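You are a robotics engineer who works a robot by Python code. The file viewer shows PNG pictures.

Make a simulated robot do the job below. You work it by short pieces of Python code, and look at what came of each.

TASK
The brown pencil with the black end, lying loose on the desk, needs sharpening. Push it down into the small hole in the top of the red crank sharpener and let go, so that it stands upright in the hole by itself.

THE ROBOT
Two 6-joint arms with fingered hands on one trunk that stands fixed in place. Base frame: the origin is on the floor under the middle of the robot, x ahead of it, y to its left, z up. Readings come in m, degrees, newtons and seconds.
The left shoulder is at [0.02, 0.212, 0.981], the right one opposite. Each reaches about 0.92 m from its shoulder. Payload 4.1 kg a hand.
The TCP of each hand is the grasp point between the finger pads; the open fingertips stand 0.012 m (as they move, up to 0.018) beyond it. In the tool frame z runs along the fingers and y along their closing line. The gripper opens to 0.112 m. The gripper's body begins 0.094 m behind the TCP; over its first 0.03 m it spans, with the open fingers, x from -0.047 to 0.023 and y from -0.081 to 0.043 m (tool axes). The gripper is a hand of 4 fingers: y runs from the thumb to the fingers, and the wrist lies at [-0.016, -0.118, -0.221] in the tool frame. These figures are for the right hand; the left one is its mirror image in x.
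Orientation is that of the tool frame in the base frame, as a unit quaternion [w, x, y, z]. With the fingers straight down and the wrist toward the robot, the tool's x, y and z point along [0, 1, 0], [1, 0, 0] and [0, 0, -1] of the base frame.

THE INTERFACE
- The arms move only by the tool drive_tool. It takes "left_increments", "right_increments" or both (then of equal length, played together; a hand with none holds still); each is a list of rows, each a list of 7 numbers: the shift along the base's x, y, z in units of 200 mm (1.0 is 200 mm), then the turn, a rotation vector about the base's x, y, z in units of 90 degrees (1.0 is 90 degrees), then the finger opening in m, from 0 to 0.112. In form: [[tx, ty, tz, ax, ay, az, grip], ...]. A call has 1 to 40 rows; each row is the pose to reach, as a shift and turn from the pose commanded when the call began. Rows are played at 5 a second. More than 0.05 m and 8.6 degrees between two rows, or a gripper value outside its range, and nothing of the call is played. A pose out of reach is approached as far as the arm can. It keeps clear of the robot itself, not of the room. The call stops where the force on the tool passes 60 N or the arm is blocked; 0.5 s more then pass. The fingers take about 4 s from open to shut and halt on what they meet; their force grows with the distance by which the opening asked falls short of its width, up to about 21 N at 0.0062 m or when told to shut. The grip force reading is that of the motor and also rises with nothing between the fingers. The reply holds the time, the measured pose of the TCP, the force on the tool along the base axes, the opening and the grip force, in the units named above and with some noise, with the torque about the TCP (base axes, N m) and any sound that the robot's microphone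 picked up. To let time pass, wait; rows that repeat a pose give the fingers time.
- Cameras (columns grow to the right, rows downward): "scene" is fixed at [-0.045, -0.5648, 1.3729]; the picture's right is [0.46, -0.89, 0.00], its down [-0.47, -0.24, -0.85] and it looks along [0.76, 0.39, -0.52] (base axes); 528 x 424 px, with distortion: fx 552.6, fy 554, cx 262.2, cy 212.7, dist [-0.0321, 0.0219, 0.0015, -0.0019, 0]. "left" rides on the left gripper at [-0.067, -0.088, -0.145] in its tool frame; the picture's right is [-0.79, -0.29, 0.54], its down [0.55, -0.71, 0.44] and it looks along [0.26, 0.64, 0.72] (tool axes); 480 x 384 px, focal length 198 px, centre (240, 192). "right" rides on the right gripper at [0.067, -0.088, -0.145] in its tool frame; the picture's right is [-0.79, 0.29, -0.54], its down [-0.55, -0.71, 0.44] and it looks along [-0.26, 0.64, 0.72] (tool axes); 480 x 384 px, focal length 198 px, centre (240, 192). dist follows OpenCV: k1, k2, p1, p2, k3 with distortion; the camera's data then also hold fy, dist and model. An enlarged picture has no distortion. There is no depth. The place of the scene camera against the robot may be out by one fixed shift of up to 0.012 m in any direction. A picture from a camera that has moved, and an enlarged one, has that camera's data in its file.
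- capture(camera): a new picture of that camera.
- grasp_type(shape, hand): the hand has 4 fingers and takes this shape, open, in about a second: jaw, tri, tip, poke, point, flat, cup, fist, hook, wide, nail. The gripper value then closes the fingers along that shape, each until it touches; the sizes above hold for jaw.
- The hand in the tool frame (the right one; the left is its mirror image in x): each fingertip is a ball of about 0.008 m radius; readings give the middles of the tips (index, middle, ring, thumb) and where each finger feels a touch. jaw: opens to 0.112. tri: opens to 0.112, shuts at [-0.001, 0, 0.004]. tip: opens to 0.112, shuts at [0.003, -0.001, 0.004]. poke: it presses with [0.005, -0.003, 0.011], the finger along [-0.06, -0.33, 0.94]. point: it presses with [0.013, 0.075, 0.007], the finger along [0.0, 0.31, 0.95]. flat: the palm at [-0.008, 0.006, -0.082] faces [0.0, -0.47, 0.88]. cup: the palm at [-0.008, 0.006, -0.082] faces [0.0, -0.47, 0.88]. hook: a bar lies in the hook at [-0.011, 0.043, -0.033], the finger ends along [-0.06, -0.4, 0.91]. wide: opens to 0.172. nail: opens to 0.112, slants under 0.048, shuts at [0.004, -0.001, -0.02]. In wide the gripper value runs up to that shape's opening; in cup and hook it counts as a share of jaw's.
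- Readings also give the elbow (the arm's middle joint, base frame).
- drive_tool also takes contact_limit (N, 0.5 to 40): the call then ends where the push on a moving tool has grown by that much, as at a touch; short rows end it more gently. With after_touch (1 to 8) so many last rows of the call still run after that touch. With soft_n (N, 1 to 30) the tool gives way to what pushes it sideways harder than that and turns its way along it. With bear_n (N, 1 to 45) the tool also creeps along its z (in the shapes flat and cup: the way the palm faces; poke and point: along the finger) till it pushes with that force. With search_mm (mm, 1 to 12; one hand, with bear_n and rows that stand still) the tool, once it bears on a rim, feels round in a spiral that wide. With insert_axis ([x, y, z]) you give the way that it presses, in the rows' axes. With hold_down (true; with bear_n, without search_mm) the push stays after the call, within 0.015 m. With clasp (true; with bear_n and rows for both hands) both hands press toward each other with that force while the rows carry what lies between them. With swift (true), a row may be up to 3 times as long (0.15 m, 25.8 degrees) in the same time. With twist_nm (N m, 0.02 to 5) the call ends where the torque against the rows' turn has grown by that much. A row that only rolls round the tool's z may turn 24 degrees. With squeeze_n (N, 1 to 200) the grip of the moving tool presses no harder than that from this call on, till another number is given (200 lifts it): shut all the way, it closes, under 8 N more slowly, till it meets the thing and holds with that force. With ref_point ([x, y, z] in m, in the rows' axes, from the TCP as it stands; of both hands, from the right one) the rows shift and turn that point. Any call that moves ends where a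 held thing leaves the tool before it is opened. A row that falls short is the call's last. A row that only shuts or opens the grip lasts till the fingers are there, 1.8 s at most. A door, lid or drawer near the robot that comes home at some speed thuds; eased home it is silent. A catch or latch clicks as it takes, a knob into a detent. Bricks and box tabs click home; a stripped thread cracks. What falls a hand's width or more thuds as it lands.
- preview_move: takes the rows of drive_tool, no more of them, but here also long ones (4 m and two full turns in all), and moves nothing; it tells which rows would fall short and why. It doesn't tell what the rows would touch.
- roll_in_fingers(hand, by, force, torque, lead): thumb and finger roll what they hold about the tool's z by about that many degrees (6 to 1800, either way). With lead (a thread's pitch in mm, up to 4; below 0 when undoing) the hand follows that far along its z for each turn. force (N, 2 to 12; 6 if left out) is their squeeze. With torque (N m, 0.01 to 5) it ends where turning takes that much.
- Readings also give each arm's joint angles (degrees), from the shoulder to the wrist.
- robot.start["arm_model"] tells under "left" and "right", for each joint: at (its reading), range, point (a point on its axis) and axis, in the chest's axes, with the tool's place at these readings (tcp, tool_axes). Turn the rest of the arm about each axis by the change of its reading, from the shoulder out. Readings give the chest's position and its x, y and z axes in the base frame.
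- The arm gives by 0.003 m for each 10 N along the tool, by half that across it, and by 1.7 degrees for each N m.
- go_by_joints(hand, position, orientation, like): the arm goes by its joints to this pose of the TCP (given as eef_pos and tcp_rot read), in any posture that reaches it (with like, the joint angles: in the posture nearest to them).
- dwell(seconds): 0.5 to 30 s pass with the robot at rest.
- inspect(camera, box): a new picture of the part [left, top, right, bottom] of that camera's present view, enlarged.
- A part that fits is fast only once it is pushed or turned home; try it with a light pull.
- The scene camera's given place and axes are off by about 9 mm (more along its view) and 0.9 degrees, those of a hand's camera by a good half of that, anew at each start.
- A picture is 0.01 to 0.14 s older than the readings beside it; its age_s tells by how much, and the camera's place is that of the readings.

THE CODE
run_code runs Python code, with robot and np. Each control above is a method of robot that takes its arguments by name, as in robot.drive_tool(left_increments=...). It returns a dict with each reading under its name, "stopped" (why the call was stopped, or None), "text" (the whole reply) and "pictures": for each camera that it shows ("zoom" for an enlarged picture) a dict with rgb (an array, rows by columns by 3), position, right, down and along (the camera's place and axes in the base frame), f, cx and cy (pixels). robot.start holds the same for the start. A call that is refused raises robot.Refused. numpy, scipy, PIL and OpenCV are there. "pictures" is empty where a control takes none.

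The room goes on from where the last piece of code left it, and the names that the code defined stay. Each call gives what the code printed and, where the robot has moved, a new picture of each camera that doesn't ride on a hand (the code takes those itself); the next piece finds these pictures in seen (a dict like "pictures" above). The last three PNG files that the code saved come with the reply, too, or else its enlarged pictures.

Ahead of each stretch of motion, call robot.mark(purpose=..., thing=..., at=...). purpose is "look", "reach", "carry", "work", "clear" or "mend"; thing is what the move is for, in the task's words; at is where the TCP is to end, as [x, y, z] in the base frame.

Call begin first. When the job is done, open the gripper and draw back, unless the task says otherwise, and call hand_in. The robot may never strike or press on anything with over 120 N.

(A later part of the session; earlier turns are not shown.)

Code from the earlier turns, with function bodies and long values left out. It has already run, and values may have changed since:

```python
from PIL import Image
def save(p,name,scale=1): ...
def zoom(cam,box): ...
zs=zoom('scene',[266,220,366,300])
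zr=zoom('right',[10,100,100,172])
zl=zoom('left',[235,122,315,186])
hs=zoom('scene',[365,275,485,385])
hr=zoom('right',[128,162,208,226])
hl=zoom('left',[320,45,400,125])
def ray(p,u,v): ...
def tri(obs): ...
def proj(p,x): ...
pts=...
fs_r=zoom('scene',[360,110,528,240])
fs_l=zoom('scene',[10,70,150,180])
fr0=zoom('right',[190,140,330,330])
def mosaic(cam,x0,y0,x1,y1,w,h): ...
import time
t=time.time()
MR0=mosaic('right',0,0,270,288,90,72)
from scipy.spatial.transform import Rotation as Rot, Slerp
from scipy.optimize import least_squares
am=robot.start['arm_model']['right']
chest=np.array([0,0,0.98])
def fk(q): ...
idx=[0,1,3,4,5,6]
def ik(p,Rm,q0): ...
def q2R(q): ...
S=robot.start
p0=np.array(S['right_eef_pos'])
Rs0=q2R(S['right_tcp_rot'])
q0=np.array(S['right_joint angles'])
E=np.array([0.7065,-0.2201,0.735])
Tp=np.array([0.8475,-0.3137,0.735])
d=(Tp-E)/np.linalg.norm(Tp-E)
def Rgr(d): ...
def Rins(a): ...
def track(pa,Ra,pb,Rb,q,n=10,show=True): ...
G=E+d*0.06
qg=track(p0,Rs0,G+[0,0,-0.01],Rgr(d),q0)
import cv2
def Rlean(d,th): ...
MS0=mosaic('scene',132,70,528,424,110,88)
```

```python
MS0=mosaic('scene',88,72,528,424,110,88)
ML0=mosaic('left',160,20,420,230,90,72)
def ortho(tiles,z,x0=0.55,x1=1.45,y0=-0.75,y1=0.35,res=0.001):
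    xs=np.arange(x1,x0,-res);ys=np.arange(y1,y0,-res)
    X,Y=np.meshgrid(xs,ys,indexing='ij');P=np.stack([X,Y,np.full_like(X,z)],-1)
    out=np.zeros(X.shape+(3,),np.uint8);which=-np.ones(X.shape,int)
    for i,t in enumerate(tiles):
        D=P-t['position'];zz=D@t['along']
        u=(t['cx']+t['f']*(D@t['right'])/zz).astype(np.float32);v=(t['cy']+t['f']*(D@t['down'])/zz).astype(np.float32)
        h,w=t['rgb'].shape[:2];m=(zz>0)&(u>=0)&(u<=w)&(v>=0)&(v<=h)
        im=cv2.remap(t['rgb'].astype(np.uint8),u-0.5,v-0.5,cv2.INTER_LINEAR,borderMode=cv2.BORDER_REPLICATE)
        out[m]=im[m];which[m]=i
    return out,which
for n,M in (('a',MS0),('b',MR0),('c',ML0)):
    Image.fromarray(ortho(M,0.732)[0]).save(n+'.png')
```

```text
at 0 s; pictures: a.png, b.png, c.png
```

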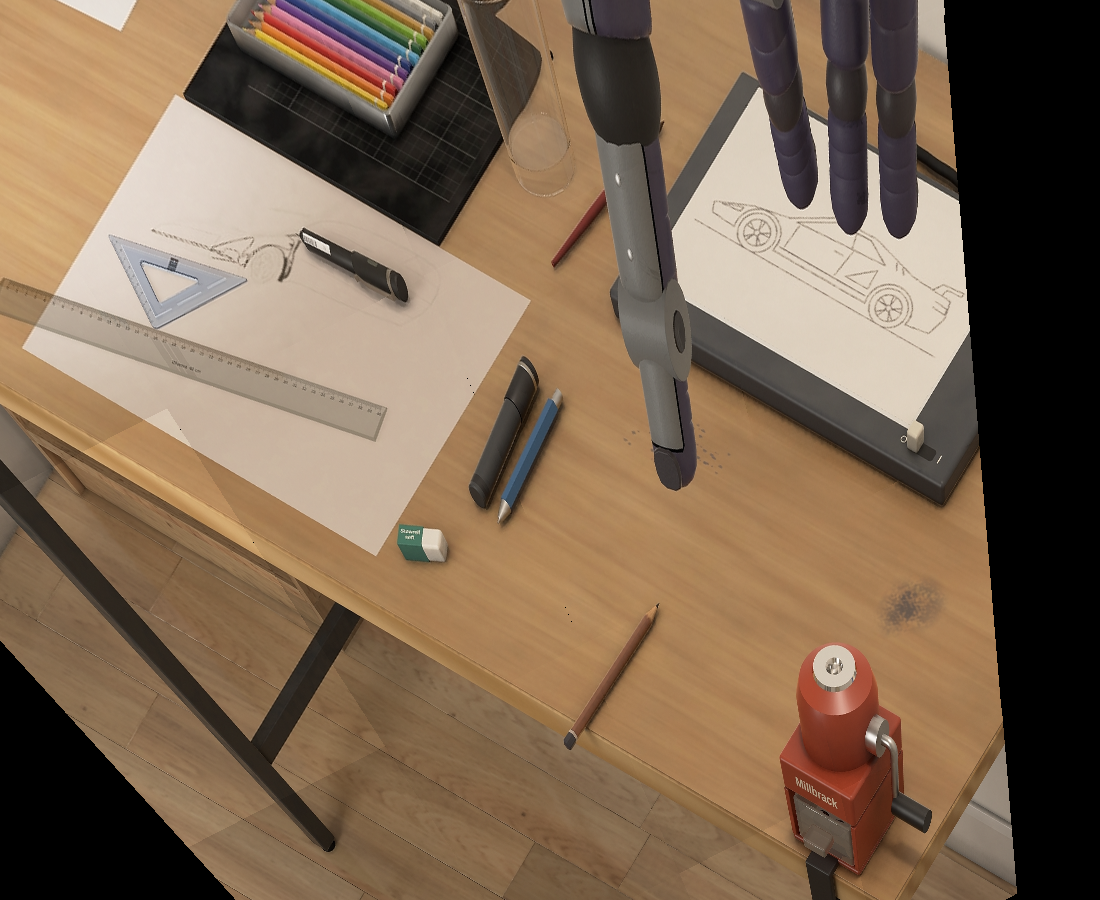

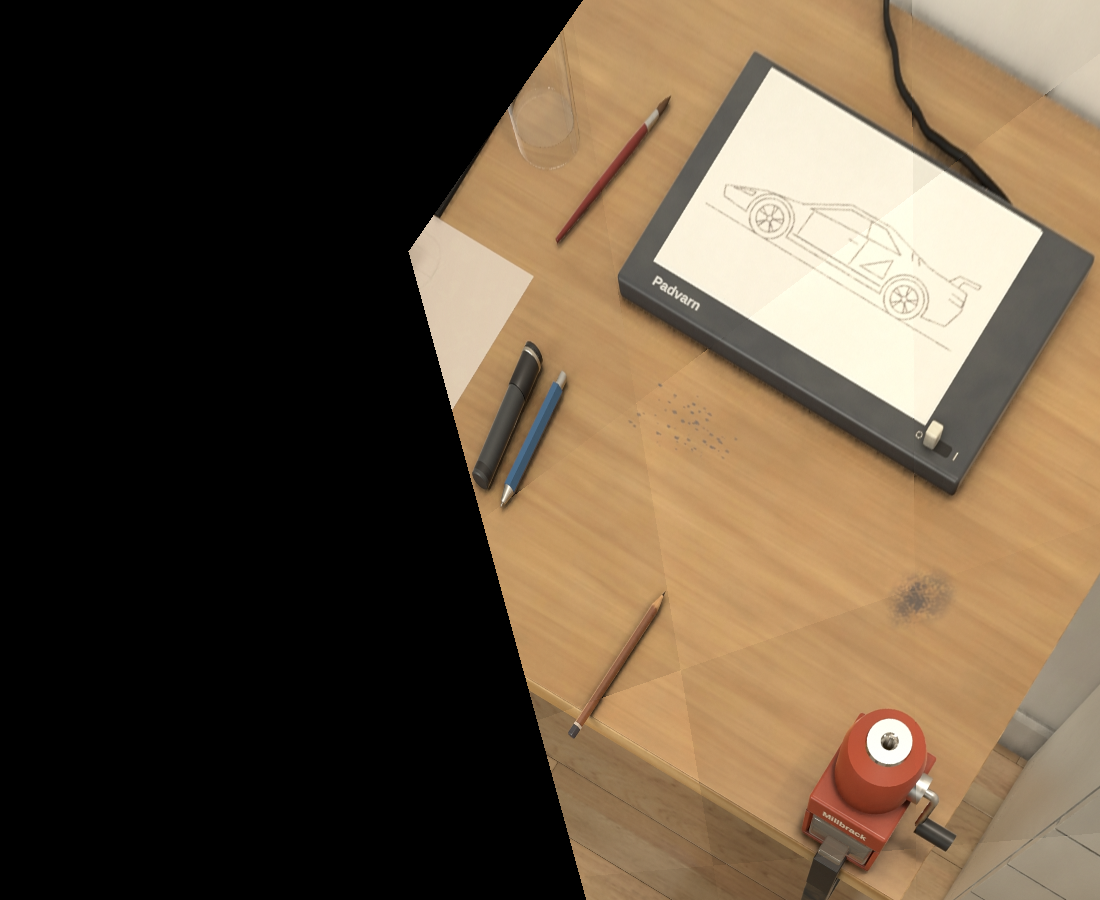

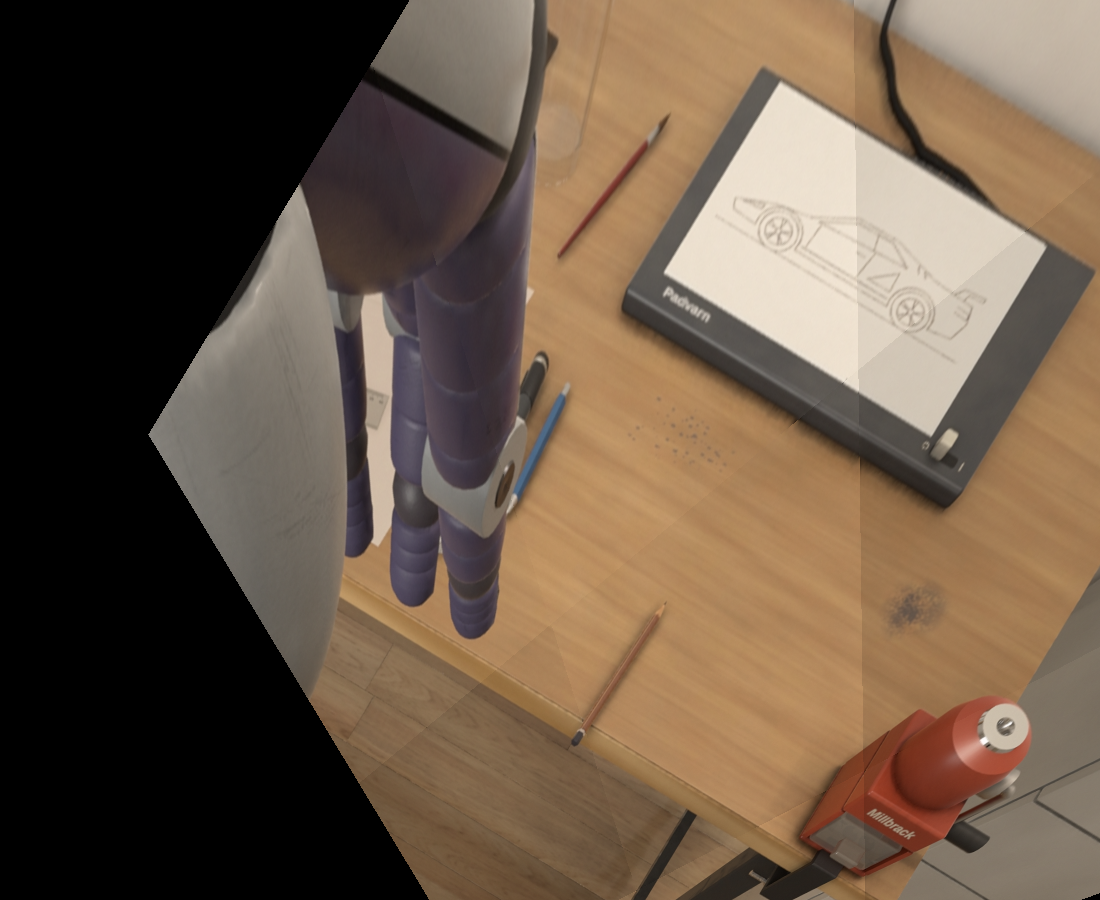

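```python
def oray(cam,u,v,z=0.732,x1=1.45,y1=0.35,res=0.001):
    X=np.array([x1-v*res,y1-u*res,z]); uv=proj(cam,X); return (cam,uv[0],uv[1])
for t in MS0+[zs,hs,fs_r,fs_l]: t['name']='scene'
for t in MR0+[zr,hr,fr0]: t['name']='right'
for t in ML0+[zl,hl]: t['name']='left'
OS,OR_,OL=[ortho(M,0.732)[0] for M in (MS0,MR0,ML0)]
def hp(im):
    g=cv2.cvtColor(im,cv2.COLOR_RGB2GRAY).astype(np.float32); return cv2.GaussianBlur(g,(0,0),1.0)
def match(A,B,pa,pb,h=14,w=6):
    A=hp(A);B=hp(B);T=A[pa[1]-h:pa[1]+h+1,pa[0]-h:pa[0]+h+1];W=B[pb[1]-h-w:pb[1]+h+w+1,pb[0]-h-w:pb[0]+h+w+1]
    r=cv2.matchTemplate(W,T,cv2.TM_CCOEFF_NORMED);j,i=np.unravel_index(r.argmax(),r.shape)
    di=dj=0
    if 0<i<2*w: di=0.5*(r[j,i-1]-r[j,i+1])/(r[j,i-1]-2*r[j,i]+r[j,i+1])
    if 0<j<2*w: dj=0.5*(r[j-1,i]-r[j+1,i])/(r[j-1,i]-2*r[j,i]+r[j+1,i])
    return pb[0]-w+i+di,pb[1]-w+j+dj,r.max()
feat={'wheel1':((770,216),(758,231),(779,231),20),'wheel2':((905,300),(890,307),(911,312),20),'stain':((920,597),(910,604),(914,607),30),
'pcorner':((533,275),(530,300),None,12),'speck':((722,443),(712,458),(718,455),14),'lp1':((771,68),(759,87),(780,82),8),'lp2':((654,262),None,(665,273),8),'lp3':((1042,233),None,(1046,245),8)}
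OBS={}
for k,(pr,ps,pl,h) in feat.items():
    o=[oray(zr,*pr)]
    if ps and k!='lp1':
        m=match(OR_,OS,pr,ps,h);print(k,'s',np.array(m));o.append(oray(zs,m[0],m[1]))
    if pl:
        m=match(OR_,OL,pr,pl,h);print(k,'l',np.array(m));o.append(oray(zl,m[0],m[1]))
    OBS[k]=o
OBS['brush']=[oray(zr,557,242),oray(zs,554,265),oray(zl,559,256)]
OBS['pcorner2']=[oray(zs,376,556),oray(zl,378,547)]
OBS['pen']=[oray(zr,502,507),oray(zs,500,524)]
OBS.update(pts)
def tipsW(r,h):
    return np.array(r[h+'_eef_pos'])+np.array(r[h+'_fingertips'])@q2R(r[h+'_tcp_rot']).T
tr=tipsW(S,'right');tl=tipsW(S,'left')
KN=[(fs_r,635/2,409/2,tr[0]),(fs_r,756/2,463/2,tr[1]),(fs_r,889/2,495/2,tr[2]),(fs_r,139/2,665/2,tr[3]),
(fs_l,205/2,722/2,tl[3]),(fs_l,903/2,577/2,tl[0]),(fr0,447/2,141/2,tr[0]),(fr0,511/2,186/2,tr[1]),(fr0,317/2,665/2,tr[3]),
oray(zl,473,615)+(tl[0],),oray(zl,413,583)+(tl[1],)]
CAL={'scene':np.zeros(6),'right':np.zeros(6),'left':np.zeros(6)}
def cal(p,C=None):
    c=(C or CAL)[p['name']];Rc=np.c_[p['right'],p['down'],p['along']];Rn=Rc@Rot.from_rotvec(c[3:]).as_matrix()
    o=dict(p);o['position']=p['position']+Rc@c[:3];o['right'],o['down'],o['along']=Rn.T;return o
PLANE={'stain':0,'speck':0,'pcorner':0.0003,'pcorner2':0.0003,'tip':0.0036,'band':0.0036}
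def BA(verbose=True):
    keys=list(OBS);x0=np.r_[np.zeros(18),0.732,np.concatenate([tri(OBS[k])[0] for k in keys])]
    def f(x,lab=None):
        C={'scene':x[:6],'right':x[6:12],'left':x[12:18]};r=[]
        r+=list(x[:3]/0.008)+list(x[3:6]/np.radians(0.6))
        for o in (6,12): r+=list(x[o:o+3]/0.0035)+list(x[o+3:o+6]/np.radians(0.35))
        for i,k in enumerate(keys):
            X=x[19+3*i:22+3*i]
            for p,u,v in OBS[k]:
                o,dd=ray(cal(p,C),u,v);e=np.cross(X-o,dd);r+=list(e/(0.0004+0.0006*np.linalg.norm(X-o)))
                if lab is not None: lab.append((k,p['name'],round(np.linalg.norm(e)*1000,1)))
            if k in PLANE: r.append((X[2]-x[18]-PLANE[k])/0.0005)
        for p,u,v,X in KN:
            o,dd=ray(cal(p,C),u,v);e=np.cross(X-o,dd);r+=list(e/0.001)
            if lab is not None: lab.append(('kn',p['name'],round(np.linalg.norm(e)*1000,1)))
        return np.array(r)
    s=least_squares(f,x0,x_scale=0.01);lab=[];f(s.x,lab)
    cov=np.sqrt(np.diag(np.linalg.inv(s.jac.T@s.jac)))
    CAL.update({'scene':s.x[:6],'right':s.x[6:12],'left':s.x[12:18]})
    P={k:s.x[19+3*i:22+3*i] for i,k in enumerate(keys)}
    if verbose:
        print([(a,b,float(c)) for a,b,c in lab]);print(CAL);print('desk',s.x[18],cov[18])
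        for i,k in enumerate(keys): print(k,P[k],cov[19+3*i:22+3*i])
    return P,s.x[18]
P,zd=BA()
```

```text
wheel1 s [757.3073 230.3154   0.8882]
wheel1 l [778.7715 228.8276   0.9365]
wheel2 s [889.5448 308.6869   0.8781]
wheel2 l [911.4624 312.7634   0.8252]
stain s [910.6122 604.9223   0.9753]
stain l [913.5136 607.8072   0.9723]
pcorner s [530.0488 299.2941   0.9974]
speck s [715.5444 458.8702   0.9537]
speck l [719.7218 456.2097   0.9598]
lp1 l [779.4516  82.6715   0.9773]
lp2 l [664.1564 273.9155   0.996 ]
lp3 l [1045.5622  247.475     0.9834]
[('wheel1', 'right', 0.2), ('wheel1', 'scene', 0.4), ('wheel1', 'left', 0.1), ('wheel2', 'right', 0.1), ('wheel2', 'scene', 0.5), ('wheel2', 'left', 0.2), ('stain', 'right', 0.2), ('stain', 'scene', 0.1), ('stain', 'left', 0.3), ('pcorner', 'right', 0.1), ('pcorner', 'scene', 0.1), ('speck', 'right', 0.0), ('speck', 'scene', 0.2), ('speck', 'left', 0.1), ('lp1', 'right', 0.0), ('lp1', 'left', 0.0), ('lp2', 'right', 0.0), ('lp2', 'left', 0.0), ('lp3', 'right', 0.0), ('lp3', 'left', 0.1), ('brush', 'right', 0.5), ('brush', 'scene', 0.7), ('brush', 'left', 0.2), ('pcorner2', 'scene', 0.2), ('pcorner2', 'left', 0.1), ('pen', 'right', 0.0), ('pen', 'scene', 0.1), ('tip', 'scene', 0.2), ('tip', 'right', 0.4), ('tip', 'left', 0.4), ('end', 'scene', 0.7), ('end', 'right', 0.4), ('end', 'left', 0.2), ('band', 'scene', 0.7), ('band', 'right', 0.2), ('band', 'left', 0.7), ('hole', 'scene', 0.5), ('hole', 'right', 0.3), ('hole', 'left', 0.1), ('kn', 'scene', 0.8), ('kn', 'scene', 0.5), ('kn', 'scene', 0.4), ('kn', 'scene', 0.7), ('kn', 'scene', 0.8), ('kn', 'scene', 0.4), ('kn', 'right', 0.9), ('kn', 'right', 0.4), ('kn', 'right', 0.6), ('kn', 'left', 0.5), ('kn', 'left', 0.4)]
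{'scene': array([0.0023, 0.0074, 0.0053, 0.0106, 0.0016, 0.0096]), 'right': array([-0.0054,  0.0058,  0.0026, -0.0017, -0.0035,  0.0022]), 'left': array([-0.0024, -0.0021, -0.002 ,  0.0004,  0.0032,  0.0018])}
desk 0.7388294734793908 0.0025712142718022956
wheel1 [ 1.1829 -0.4153  0.7537] [0.0065 0.0024 0.0038]
wheel2 [ 1.103  -0.5425  0.7536] [0.0057 0.0027 0.0036]
stain [ 0.8361 -0.561   0.7388] [0.0031 0.002  0.0026]
pcorner [ 1.1504 -0.1852  0.7391] [0.0056 0.0023 0.0026]
speck [ 0.9865 -0.3689  0.7388] [0.0041 0.0018 0.0026]
lp1 [ 1.3229 -0.4163  0.7533] [0.009  0.0028 0.0046]
lp2 [ 1.1407 -0.3056  0.7533] [0.0063 0.0021 0.0038]
lp3 [ 1.1655 -0.6715  0.7531] [0.008  0.0044 0.0048]
brush [ 1.1809 -0.2094  0.7405] [0.0068 0.0021 0.004 ]
pcorner2 [ 0.8972 -0.0301  0.7391] [0.0038 0.0019 0.0026]
pen [ 0.9235 -0.1554  0.7406] [0.0073 0.0032 0.0058]
tip [ 0.8395 -0.3138  0.7424] [0.0031 0.0014 0.0026]
end [ 0.7006 -0.2214  0.7423] [0.0023 0.0011 0.0023]
band [ 0.7108 -0.2293  0.7426] [0.0024 0.0011 0.0025]
hole [ 0.6273 -0.5002  0.8537] [0.0018 0.0012 0.0019]
at 0 s; pictures: none, as the robot has not moved
```

```python
def rows_to(pa,Ra,pb,Rb,ga,gb,n,ease=True):
    rv=Rot.from_matrix(Rb@Ra.T).as_rotvec();out=[]
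    for i in range(1,n+1):
        t=i/n;s=t*t*(3-2*t) if ease else t
        out.append([*((pb-pa)*s/0.2),*(rv*s/(np.pi/2)),ga+(gb-ga)*t])
    return [[float(v) for v in r] for r in out]
def show(r):
    print('stopped:',r['stopped'])
    print('\n'.join(l for l in r['text'].split('\n') if not l.startswith('left') and not l.startswith('chest')))
E=P['end'].copy();Tp=P['tip'].copy();d=Tp-E;d[2]=0;d/=np.linalg.norm(d)
RG=Rlean(d,12)
G=E+d*0.042
pre=G-RG[:,2]*0.045-RG@np.array([0.004,-0.001,-0.014])
print(pre,ik(pre,RG,[9,58,0,50,12,46,-60]),ik(pre+RG[:,2]*0.045,RG,[9,58,0,50,12,46,-60]))
rows=rows_to(p0,Rs0,pre,RG,0.112,0.02,20)
print(robot.preview_move(right_increments=rows)['text'])
print(robot.preview_move(right_increments=rows+rows_to(p0,Rs0,pre+RG[:,2]*0.05,RG,0.02,0.02,1))['text'])
```

```text
[ 0.734  -0.2424  0.7735] (array([  3.6286,  66.0814,   0.    ,  42.3133,  12.0542,  44.3162, -75.7665]), np.float64(3.6227144455185235e-13)) (array([  5.3921,  72.5583,   0.    ,  35.3686,  13.0529,  45.1372, -77.946 ]), np.float64(1.7915277902388397e-13))
every row is in reach
right fingertips at the last pose, as now bent (base frame): [[0.76, -0.184, 0.767], [0.779, -0.196, 0.772], [0.797, -0.208, 0.781], [0.699, -0.296, 0.772]]
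every row is in reach
right fingertips at the last pose, as now bent (base frame): [[0.768, -0.19, 0.718], [0.788, -0.202, 0.723], [0.806, -0.214, 0.732], [0.707, -0.302, 0.723]]
at 0 s; pictures: scene
```

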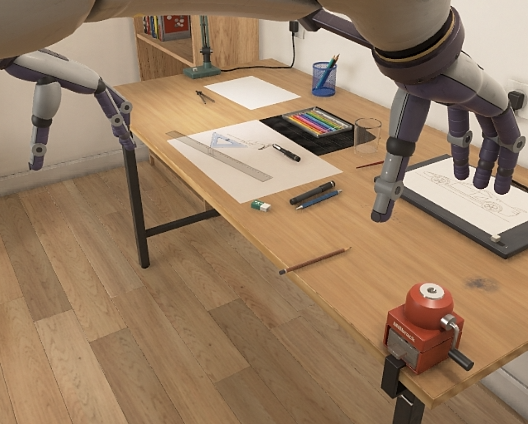

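```python
pre=G-RG[:,2]*0.05-RG@np.array([0.004,-0.001,-0.014])
robot.mark(purpose='reach',thing='brown pencil with the black end',at=[float(v) for v in pre])
r=robot.grasp_type(shape='nail',hand='right');show(r)
rows=rows_to(p0,Rs0,pre,RG,0.112,0.02,18)
r1=robot.drive_tool(right_increments=rows);show(r1)
def cap(cam):
    p=robot.capture(camera=cam)['pictures'][cam];p['name']=cam;return p
def zoom(cam,box):
    z=robot.inspect(camera=cam,box=[int(round(b)) for b in box])['pictures']['zoom'];z['name']=cam;return z
def zat(cam,X,w,full=None):
    p=cal(full or cap(cam));u,v=proj(p,X);H,W=p['rgb'].shape[:2];h=w*0.8
    l=np.clip(u-w/2,0,W-w);t=np.clip(v-h/2,0,H-h);return zoom(cam,[l,t,l+w,t+h])
R1=cap('right');save(R1,'a.png',2)
z1r=zat('right',G+[0,0,0.025],140);save(z1r,'b.png',2)
z1s=zat('scene',G+[0,0,0.03],90);save(z1s,'c.png',2)
```

```text
stopped: None
time: 0.9
right_eef_pos: [0.4397, -0.4995, 1.1103]
right_tcp_rot: [0.0, 0.86, 0.51, 0.0]
right_ft_force: [0.0, 0.3, -0.1]
right_torque: [0.0, 0.01, 0.03]
right_grip_width: 0.1118
right_finger_force: 0.2
right_shape: nail
right_fingertips: [[0.0115, 0.063, 0.0042], [-0.0109, -0.0136, -0.033], [-0.0282, -0.0176, -0.0362], [-0.0001, -0.064, 0.0031]]
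right_joint angles: [10.9, -0.1, 0.0, 96.6, -37.0, 46.3, 28.7]
right_elbow: [0.0558, -0.3435, 1.3278]
stopped: None
time: 5.0
right_eef_pos: [0.732, -0.2417, 0.7787]
right_tcp_rot: [0.1, 0.289, 0.952, -0.03]
right_ft_force: [0.0, 0.5, 0.5]
right_torque: [0.0, 0.05, 0.01]
right_grip_width: 0.0235
right_finger_force: 7.4
right_shape: nail
right_fingertips: [[0.0084, 0.0161, -0.0211], [-0.0112, -0.0161, -0.036], [-0.0268, -0.022, -0.0461], [0.0014, -0.0188, -0.0215]]
right_joint angles: [3.4, 65.3, 0.0, 43.4, 11.9, 44.0, -75.3]
right_elbow: [0.3756, -0.2726, 1.0851]
right joints allow a turn about the tool's z of: [20.0, -10.0]
at 5 s; pictures: scene, a.png, b.png, c.png
```

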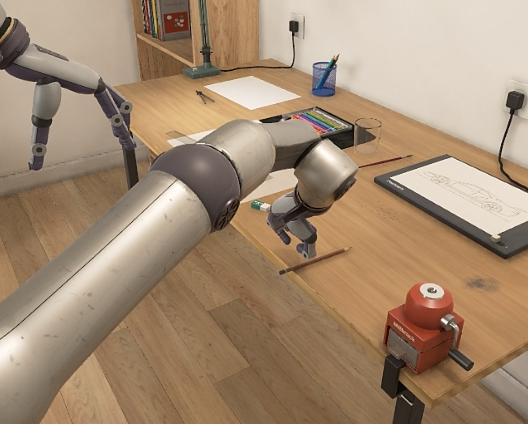

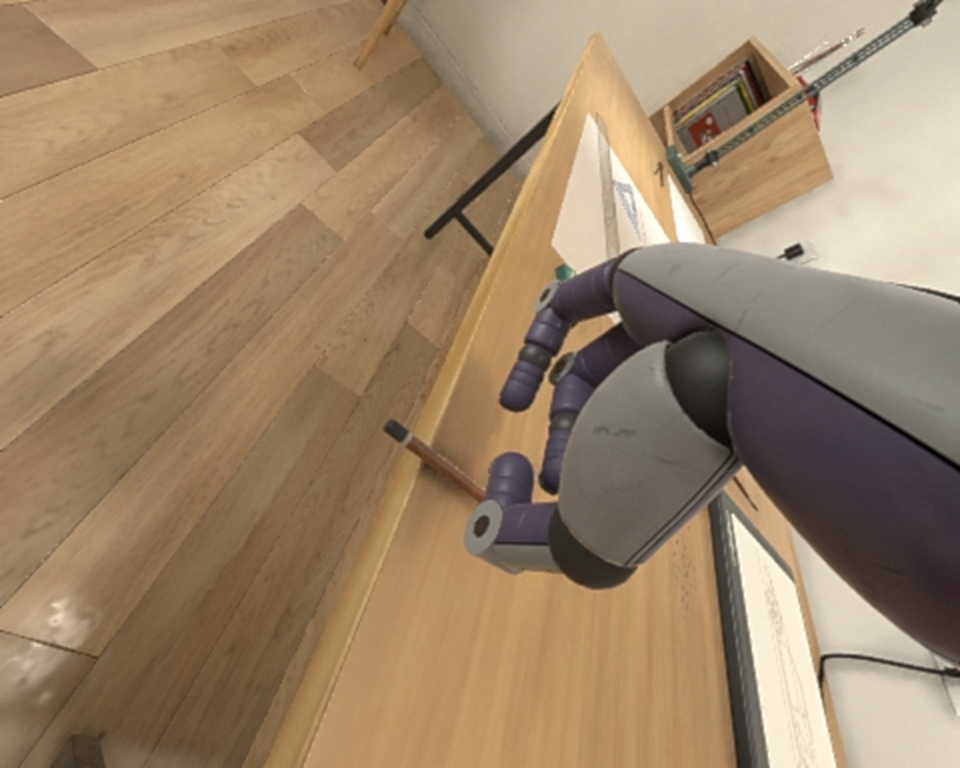

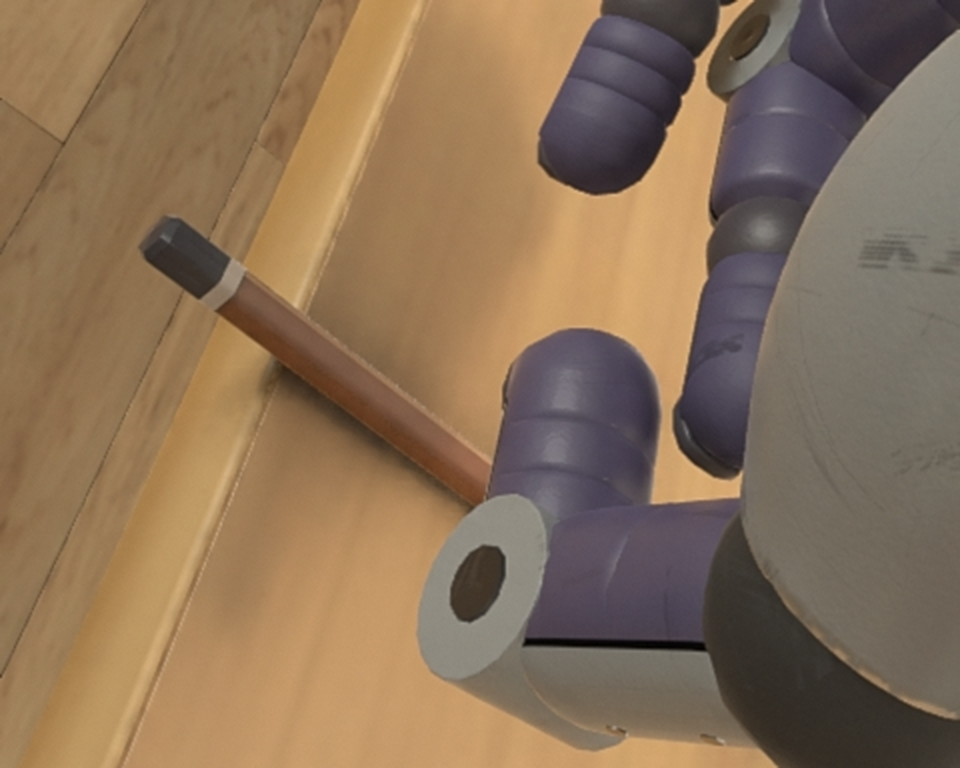

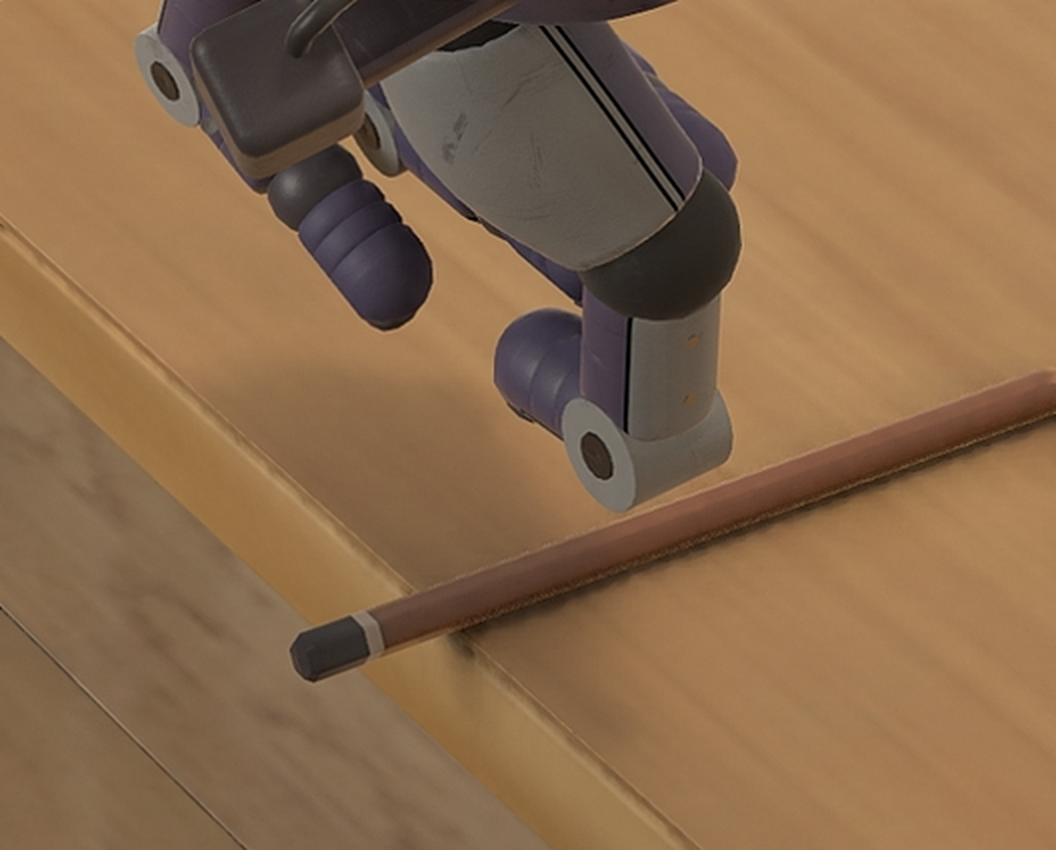

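```python
z1l=zat('left',G+[0,0,0.03],80);save(z1l,'a.png',2)
z1p=zat('right',P['pcorner2'],80);save(z1p,'b.png',2)
t1=tipsW(r1,'right')
for z in (z1r,z1s,z1l,z1p):
    print(z['name'],z['position'],[ (2*proj(cal(z),X)).round(0) for X in (t1[0],t1[3],P['end'],P['band'],P['pcorner2'])], 2*z['f']*0.008/np.linalg.norm(t1[0]-z['position']), 2*z['f']*0.008/np.linalg.norm(t1[3]-z['position']))
print(r1['right_tcp_rot'])
```

```text
right [ 0.6045 -0.2603  0.9069] [array([594., 154.]), array([572., 426.]), array([145., 249.]), array([214., 308.]), array([ 718., -382.])] 63.377024600541304 69.80929556742043
scene [-0.045  -0.5648  1.3729] [array([386., 270.]), array([543., 357.]), array([302., 656.]), array([375., 633.]), array([-159., -153.])] 50.510278339791284 51.62090488490722
left [ 0.3533 -0.0487  1.1928] [array([397., 413.]), array([512., 308.]), array([586., 569.]), array([571., 531.]), array([-275.,  922.])] 33.15803161756843 33.120187865807175
right [ 0.6045 -0.2603  0.9069] [array([ 259., 1326.]), array([ 220., 1802.]), array([-527., 1492.]), array([-406., 1595.]), array([476., 387.])] 110.91913518311128 122.17655752829937
[0.1, 0.289, 0.952, -0.03]
at 5 s; pictures: a.png, b.png
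```

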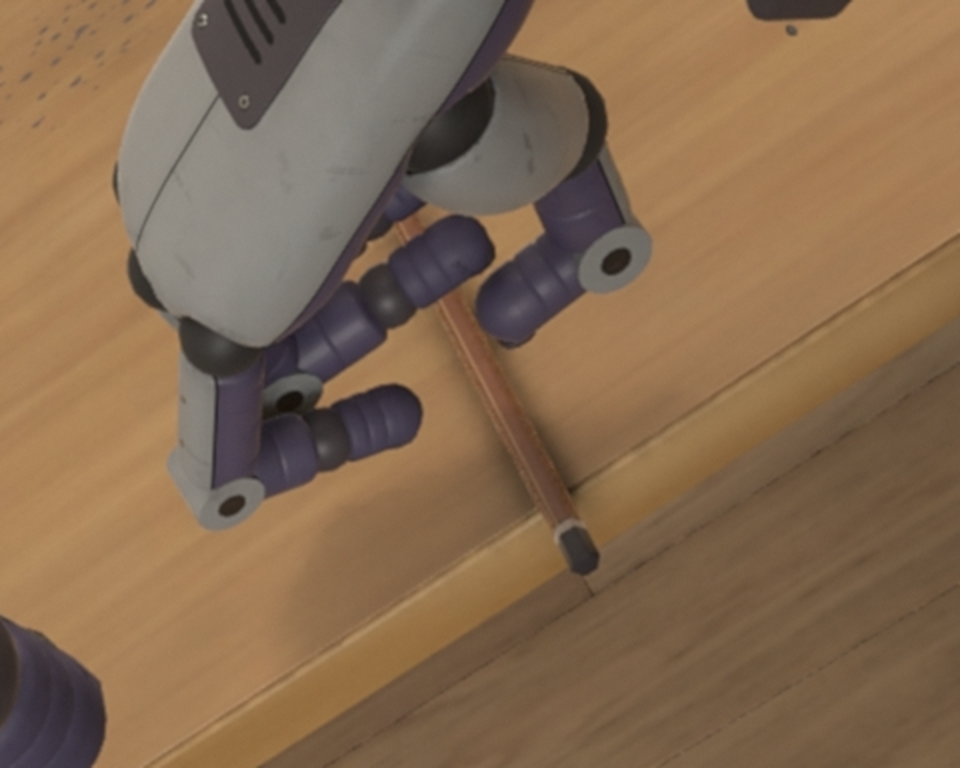

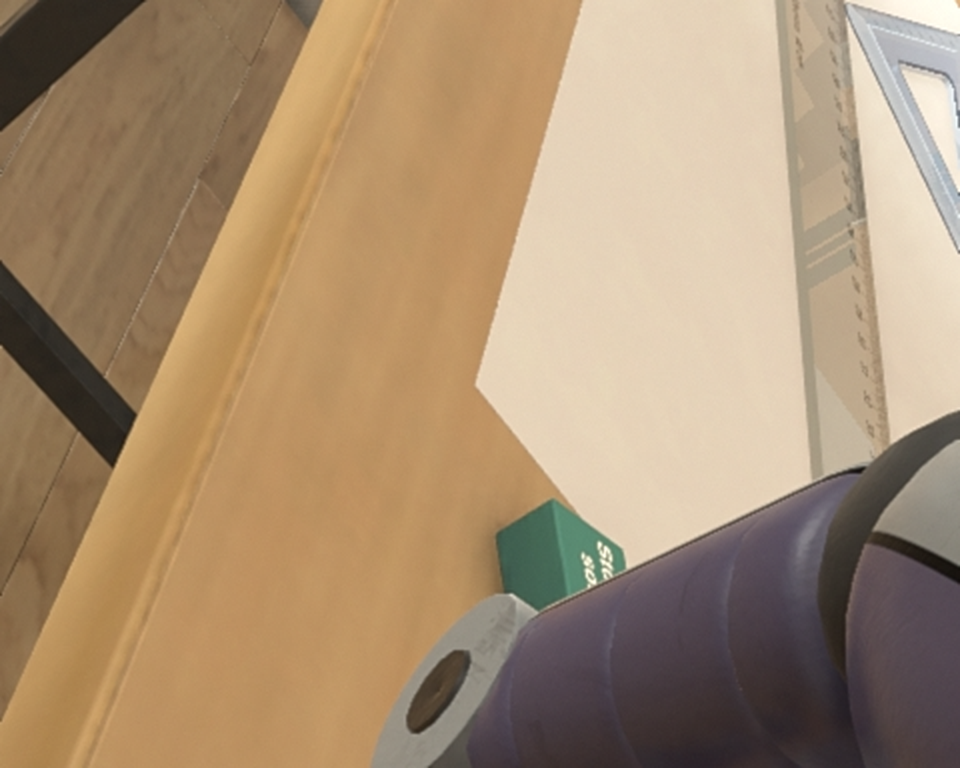

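```python
OBS['end']+= [(z1r,160/2,236/2),(z1s,303/2,660/2),(z1l,585/2,563/2)]
OBS['band']+=[(z1r,221/2,285/2),(z1s,368/2,635/2),(z1l,571/2,532/2)]
OBS['pcorner2']+=[(z1p,476/2,384/2)]
KN+=[(z1r,601/2,130/2,t1[0]),(z1r,584/2,400/2,t1[3]),(z1s,383/2,274/2,t1[0]),(z1s,546/2,359/2,t1[3]),(z1l,391/2,415/2,t1[0]),(z1l,509/2,310/2,t1[3])]
P,zd=BA()
for z in (z1r,z1s,z1l):
    print(z['name'],[ (2*proj(cal(z),X)).round(0) for X in (t1[0],t1[3],P['end'],P['band'])])
def ctri(o): return tri([(cal(p),u/2,v/2) for p,u,v in o])
def totool(X,r): return (X-np.array(r['right_eef_pos']))@q2R(r['right_tcp_rot'])
for n,o in {'thumbjoint':[(z1r,478,583),(z1s,596,455),(z1l,616,261)],'idx':[(z1r,601,130),(z1s,383,274),(z1l,391,415)],'th':[(z1r,584,400),(z1s,546,359),(z1l,509,310)],'idxjoint':[(z1s,164,80),(z1l,232,505)]}.items():
    X,e=ctri(o);print(n,X,totool(X,r1),np.array(e))
```

```text
[('wheel1', 'right', 0.1), ('wheel1', 'scene', 0.2), ('wheel1', 'left', 0.2), ('wheel2', 'right', 0.1), ('wheel2', 'scene', 0.2), ('wheel2', 'left', 0.3), ('stain', 'right', 0.3), ('stain', 'scene', 0.1), ('stain', 'left', 0.2), ('pcorner', 'right', 0.1), ('pcorner', 'scene', 0.2), ('speck', 'right', 0.0), ('speck', 'scene', 0.1), ('speck', 'left', 0.0), ('lp1', 'right', 0.2), ('lp1', 'left', 0.2), ('lp2', 'right', 0.1), ('lp2', 'left', 0.1), ('lp3', 'right', 0.3), ('lp3', 'left', 0.3), ('brush', 'right', 0.4), ('brush', 'scene', 0.6), ('brush', 'left', 0.2), ('pcorner2', 'scene', 0.2), ('pcorner2', 'left', 0.3), ('pcorner2', 'right', 0.4), ('pen', 'right', 0.1), ('pen', 'scene', 0.2), ('tip', 'scene', 0.1), ('tip', 'right', 0.3), ('tip', 'left', 0.4), ('end', 'scene', 0.9), ('end', 'right', 0.5), ('end', 'left', 0.5), ('end', 'right', 0.5), ('end', 'scene', 0.9), ('end', 'left', 0.8), ('band', 'scene',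 0.2), ('band', 'right', 0.4), ('band', 'left', 1.1), ('band', 'right', 0.7), ('band', 'scene', 0.3), ('band', 'left', 0.2), ('hole', 'scene', 0.2), ('hole', 'right', 0.1), ('hole', 'left', 0.1), ('kn', 'scene', 0.8), ('kn', 'scene', 0.6), ('kn', 'scene', 0.3), ('kn', 'scene', 0.5), ('kn', 'scene', 0.7), ('kn', 'scene', 0.7), ('kn', 'right', 0.3), ('kn', 'right', 1.6), ('kn', 'right', 2.9), ('kn', 'left', 0.8), ('kn', 'left', 0.7), ('kn', 'right', 1.6), ('kn', 'right', 1.2), ('kn', 'scene', 0.6), ('kn', 'scene', 0.6), ('kn', 'left', 1.3), ('kn', 'left', 0.7)]
{'scene': array([0.0022, 0.0083, 0.0055, 0.0122, 0.0017, 0.0096]), 'right': array([-0.0066,  0.0074,  0.0008,  0.0001, -0.001 ,  0.0037]), 'left': array([-0.0018, -0.0017, -0.0031,  0.0014,  0.0017,  0.0021])}
desk 0.740041485646347 0.0011581615187789165
wheel1 [ 1.1823 -0.4153  0.7555] [0.0041 0.0012 0.0023]
wheel2 [ 1.1022 -0.5424  0.7552] [0.0035 0.0014 0.0022]
stain [ 0.8353 -0.5607  0.74  ] [0.0016 0.0009 0.0012]
pcorner [ 1.1505 -0.185   0.7403] [0.003  0.0014 0.0013]
speck [ 0.986  -0.3688  0.74  ] [0.002  0.0009 0.0013]
lp1 [ 1.3231 -0.4166  0.755 ] [0.0062 0.0017 0.0031]
lp2 [ 1.1402 -0.3056  0.7549] [0.0042 0.0012 0.0026]
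lp3 [ 1.166  -0.6722  0.7544] [0.0054 0.0028 0.0033]
brush [ 1.1804 -0.2094  0.7421] [0.0043 0.0013 0.0024]
pcorner2 [ 0.8968 -0.0303  0.7402] [0.0018 0.0013 0.0012]
pen [ 0.9216 -0.1559  0.7429] [0.0065 0.0029 0.0052]
tip [ 0.8388 -0.3136  0.7436] [0.0015 0.0007 0.0012]
end [ 0.7001 -0.2216  0.7439] [0.001  0.0005 0.0012]
band [ 0.7098 -0.2286  0.7439] [0.001  0.0005 0.0011]
hole [ 0.6261 -0.4997  0.8547] [0.0011 0.0007 0.0013]
right [array([599., 143.]), array([579., 409.]), array([156., 237.]), array([221., 290.])]
scene [array([387., 274.]), array([544., 362.]), array([303., 654.]), array([369., 633.])]
left [array([396., 414.]), array([512., 309.]), array([585., 567.]), array([570., 532.])]
thumbjoint [ 0.6969 -0.2709  0.8005] [ 0.0081 -0.0438 -0.024 ] [0.0009 0.0006 0.0006]
idx [ 0.731  -0.2202  0.7978] [ 0.0085  0.0173 -0.0213] [0.0006 0.0006 0.0005]
th [ 0.7177 -0.2536  0.7993] [ 0.0009 -0.0178 -0.0212] [0.0006 0.0004 0.0003]
idxjoint [ 0.7382 -0.1787  0.8179] [ 0.0211  0.0558 -0.0445] [0.0003 0.0003]
at 5 s; pictures: none, as the robot has not moved
```

```python
E=P['end'].copy();Tp=P['tip'].copy();d=Tp-P['band'];d[2]=0;d/=np.linalg.norm(d)
G=P['band']+d*0.031
mid=np.array([0.0045,-0.0008,-0.0212])
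for th in (6,8,10,12):
    R2=Rlean(d,th)@Rot.from_euler('zx',[7,-1.0],degrees=True).as_matrix()
    p2=np.array([G[0],G[1],0.750])-R2@mid
    q,e=ik(p2,R2,r1['right_joint angles']);q_,e_=ik(p2+[0,0,0.05],R2,q)
    print(th,p2,q.round(0),round(e,2),q_.round(0),round(e_,2),'idx/thumb z',(R2@[0.0085,0.0173,-0.0213])[2].round(4),(R2@[0.001,-0.018,-0.0212])[2].round(4))
print(G,d)
```

```text
6 [ 0.7416 -0.2489  0.7294] [  6.  75.   0.  29.  14.  50. -70.] 0.0 [  5.  71.   0.  30.  12.  53. -67.] 0.0 idx/thumb z 0.0208 0.0204
8 [ 0.7422 -0.2493  0.7296] [  6.  73.   0.  35.  14.  45. -71.] 0.0 [  5.  68.   0.  36.  12.  48. -68.] 0.0 idx/thumb z 0.0205 0.0202
10 [ 0.7428 -0.2497  0.7299] [  6.  71.   0.  39.  14.  40. -73.] 0.0 [  4.  66.   0.  40.  12.  43. -70.] 0.0 idx/thumb z 0.0202 0.02
12 [ 0.7434 -0.2501  0.7302] [  6.  69.   0.  43.  15.  36. -75.] 0.0 [  4.  65.   0.  44.  12.  39. -71.] 0.0 idx/thumb z 0.0198 0.0198
[ 0.7357 -0.2457  0.7439] [ 0.8349 -0.5504  0.    ]
at 5 s; pictures: none, as the robot has not moved
```

```python
R2=Rlean(d,7)@Rot.from_euler('zx',[7,-0.5],degrees=True).as_matrix()
p2=np.array([G[0],G[1],0.7555])-R2@mid
robot.mark(purpose='reach',thing='brown pencil with the black end',at=[float(v) for v in p2-[0,0,0.005]])
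r2=robot.drive_tool(right_increments=rows_to(pre,RG,p2,R2,0.02,0.02,6));show(r2)
z2r=zat('right',G+[0,0,0.005],120);save(z2r,'a.png',2)
z2s=zat('scene',G+[0,0,0.01],88);save(z2s,'b.png',2)
z2l=zat('left',G+[0,0,0.01],70);save(z2l,'c.png',2)
print(p2,tipsW(r2,'right'))
```

```text
stopped: None
time: 6.6
right_eef_pos: [0.7416, -0.2502, 0.7335]
right_tcp_rot: [0.059, 0.345, 0.937, -0.011]
right_ft_force: [0.1, -0.2, -0.4]
right_torque: [0.0, 0.0, -0.03]
right_grip_width: 0.02
right_finger_force: 0.1
right_shape: nail
right_fingertips: [[0.0075, 0.0172, -0.0195], [-0.0105, -0.0145, -0.0346], [-0.0268, -0.0213, -0.0452], [0.0015, -0.0181, -0.0215]]
right_joint angles: [5.9, 73.7, 0.0, 31.6, 12.9, 47.8, -69.3]
right_elbow: [0.387, -0.27, 1.0342]
right joints allow a turn about the tool's z of: [20.0, 0.0]
[ 0.7418 -0.2492  0.735 ] [[ 0.7451 -0.2311  0.7523]
 [ 0.7366 -0.2659  0.7688]
 [ 0.7434 -0.2809  0.7811]
 [ 0.7265 -0.2617  0.7543]]
at 7 s; pictures: scene, a.png, b.png, c.png
```

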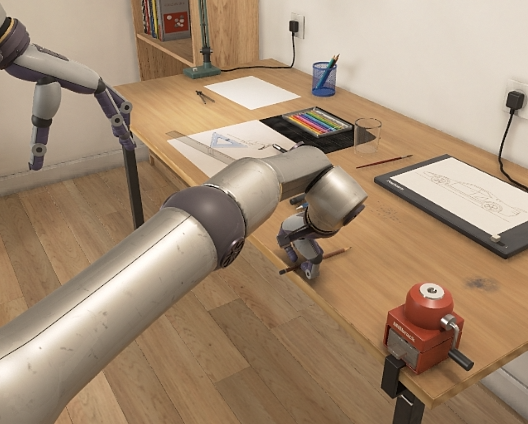

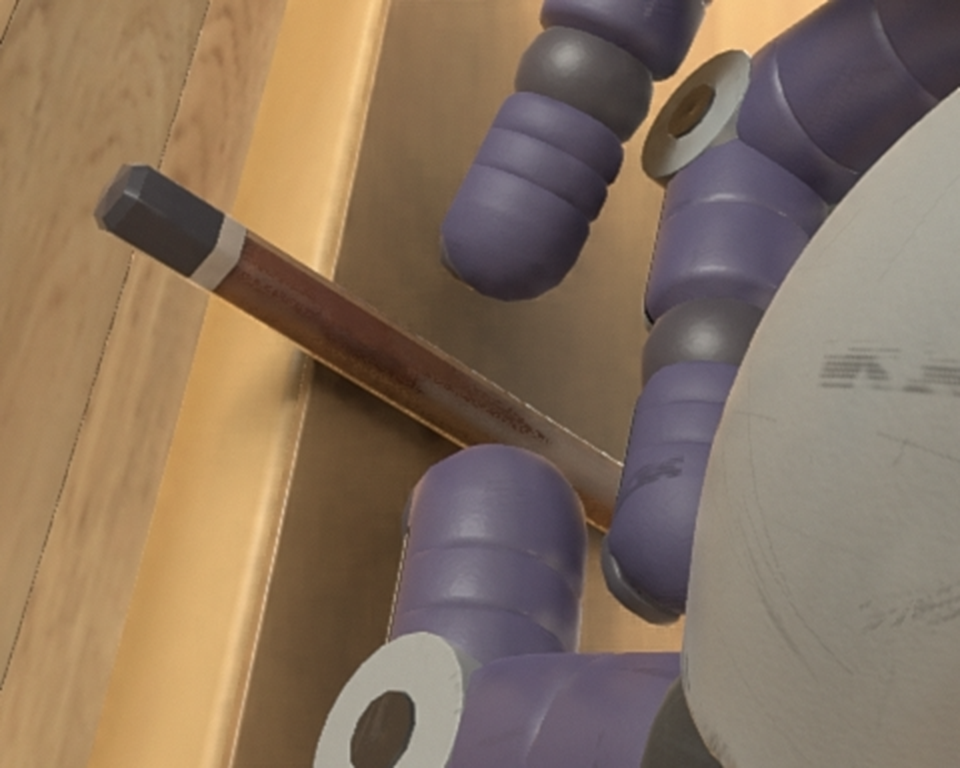

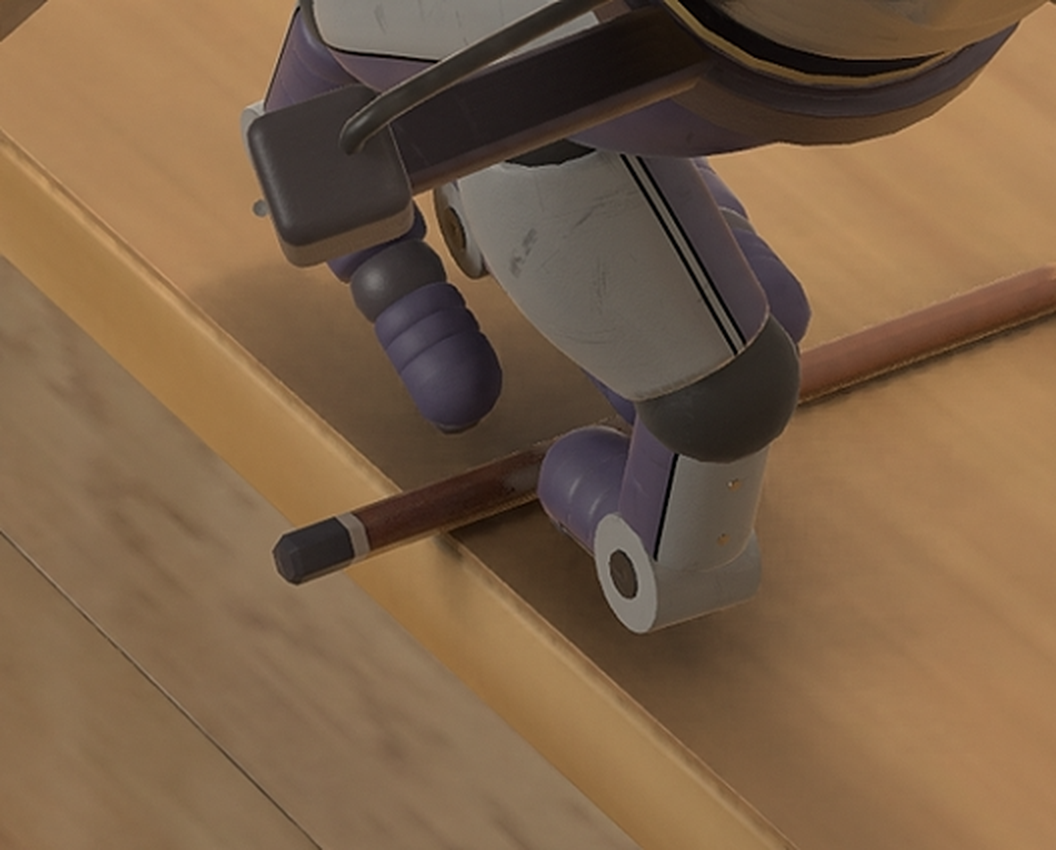

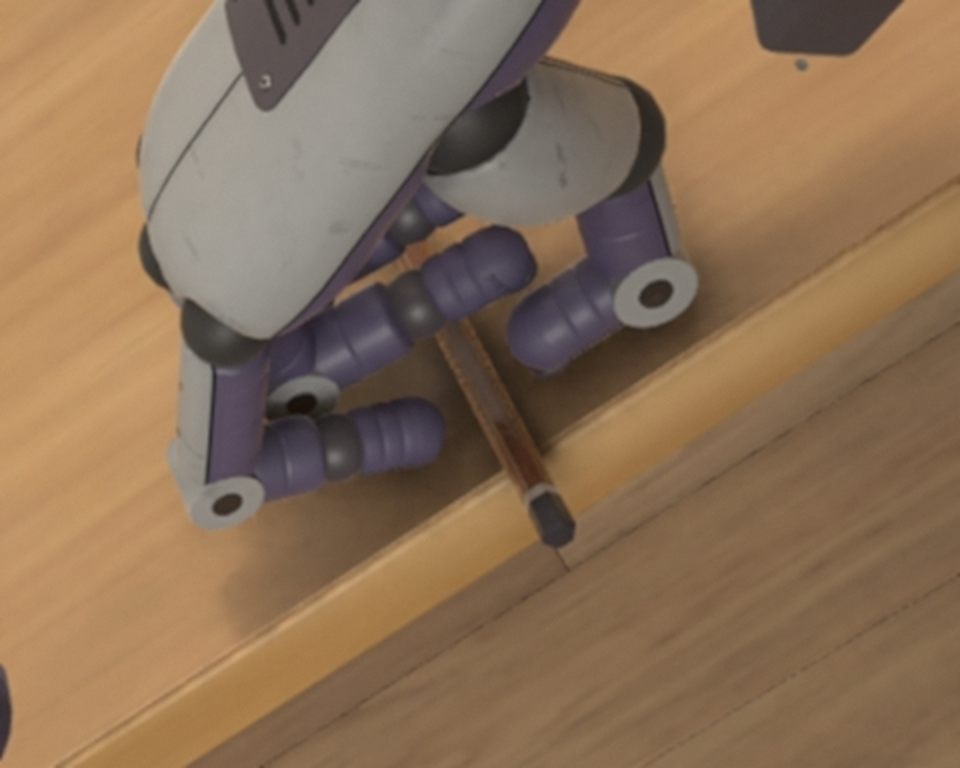

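```python
robot.mark(purpose='reach',thing='brown pencil with the black end',at=[float(v) for v in p2-[0,0,0.005]])
r3=robot.drive_tool(right_increments=[[0,0,0,0,0,0,0.02]]*4,bear_n=3,insert_axis=[0,0,-1]);show(r3)
print(tipsW(r3,'right'))
if r3['right_ft_force'][2]>1.5 or r3['right_ft_force'][2]<-1.5:
    r4=robot.drive_tool(right_increments=[[0,0,0,0,0,0,0.0]]*3,bear_n=3,insert_axis=[0,0,-1],squeeze_n=5);show(r4)
    print(tipsW(r4,'right'))
def three(X,wr=120,ws=88,wl=70):
    a=zat('right',X,wr);b=zat('scene',X,ws);c=zat('left',X,wl)
    save(a,'a.png',2);save(b,'b.png',2);save(c,'c.png',2);return a,b,c
Z3=three(G+[0,0,0.005])
```

```text
stopped: None
time: 7.7
right_eef_pos: [0.7411, -0.2485, 0.7303]
right_tcp_rot: [0.06, 0.345, 0.937, -0.01]
right_ft_force: [-0.4, 0.3, 1.5]
right_mean force: [0.04, 0.2, 0.71]
right_torque: [0.0, -0.03, 0.01]
right_grip_width: 0.0202
right_finger_force: 0.1
right_shape: nail
right_fingertips: [[0.0075, 0.0172, -0.0195], [-0.0105, -0.0145, -0.0346], [-0.0268, -0.0213, -0.0452], [0.0015, -0.0181, -0.0215]]
right_touch: [[0.0124, 0.014, -0.0104], -, -, -]
right_joint angles: [6.0, 74.0, 0.0, 31.6, 13.1, 47.5, -69.6]
right_elbow: [0.3829, -0.273, 1.0293]
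right joints allow a turn about the tool's z of: [20.0, 0.0]
[[ 0.7445 -0.2294  0.7492]
 [ 0.736  -0.2642  0.7656]
 [ 0.7428 -0.2793  0.7779]
 [ 0.726  -0.26    0.7511]]
at 8 s; pictures: scene, a.png, b.png, c.png
```

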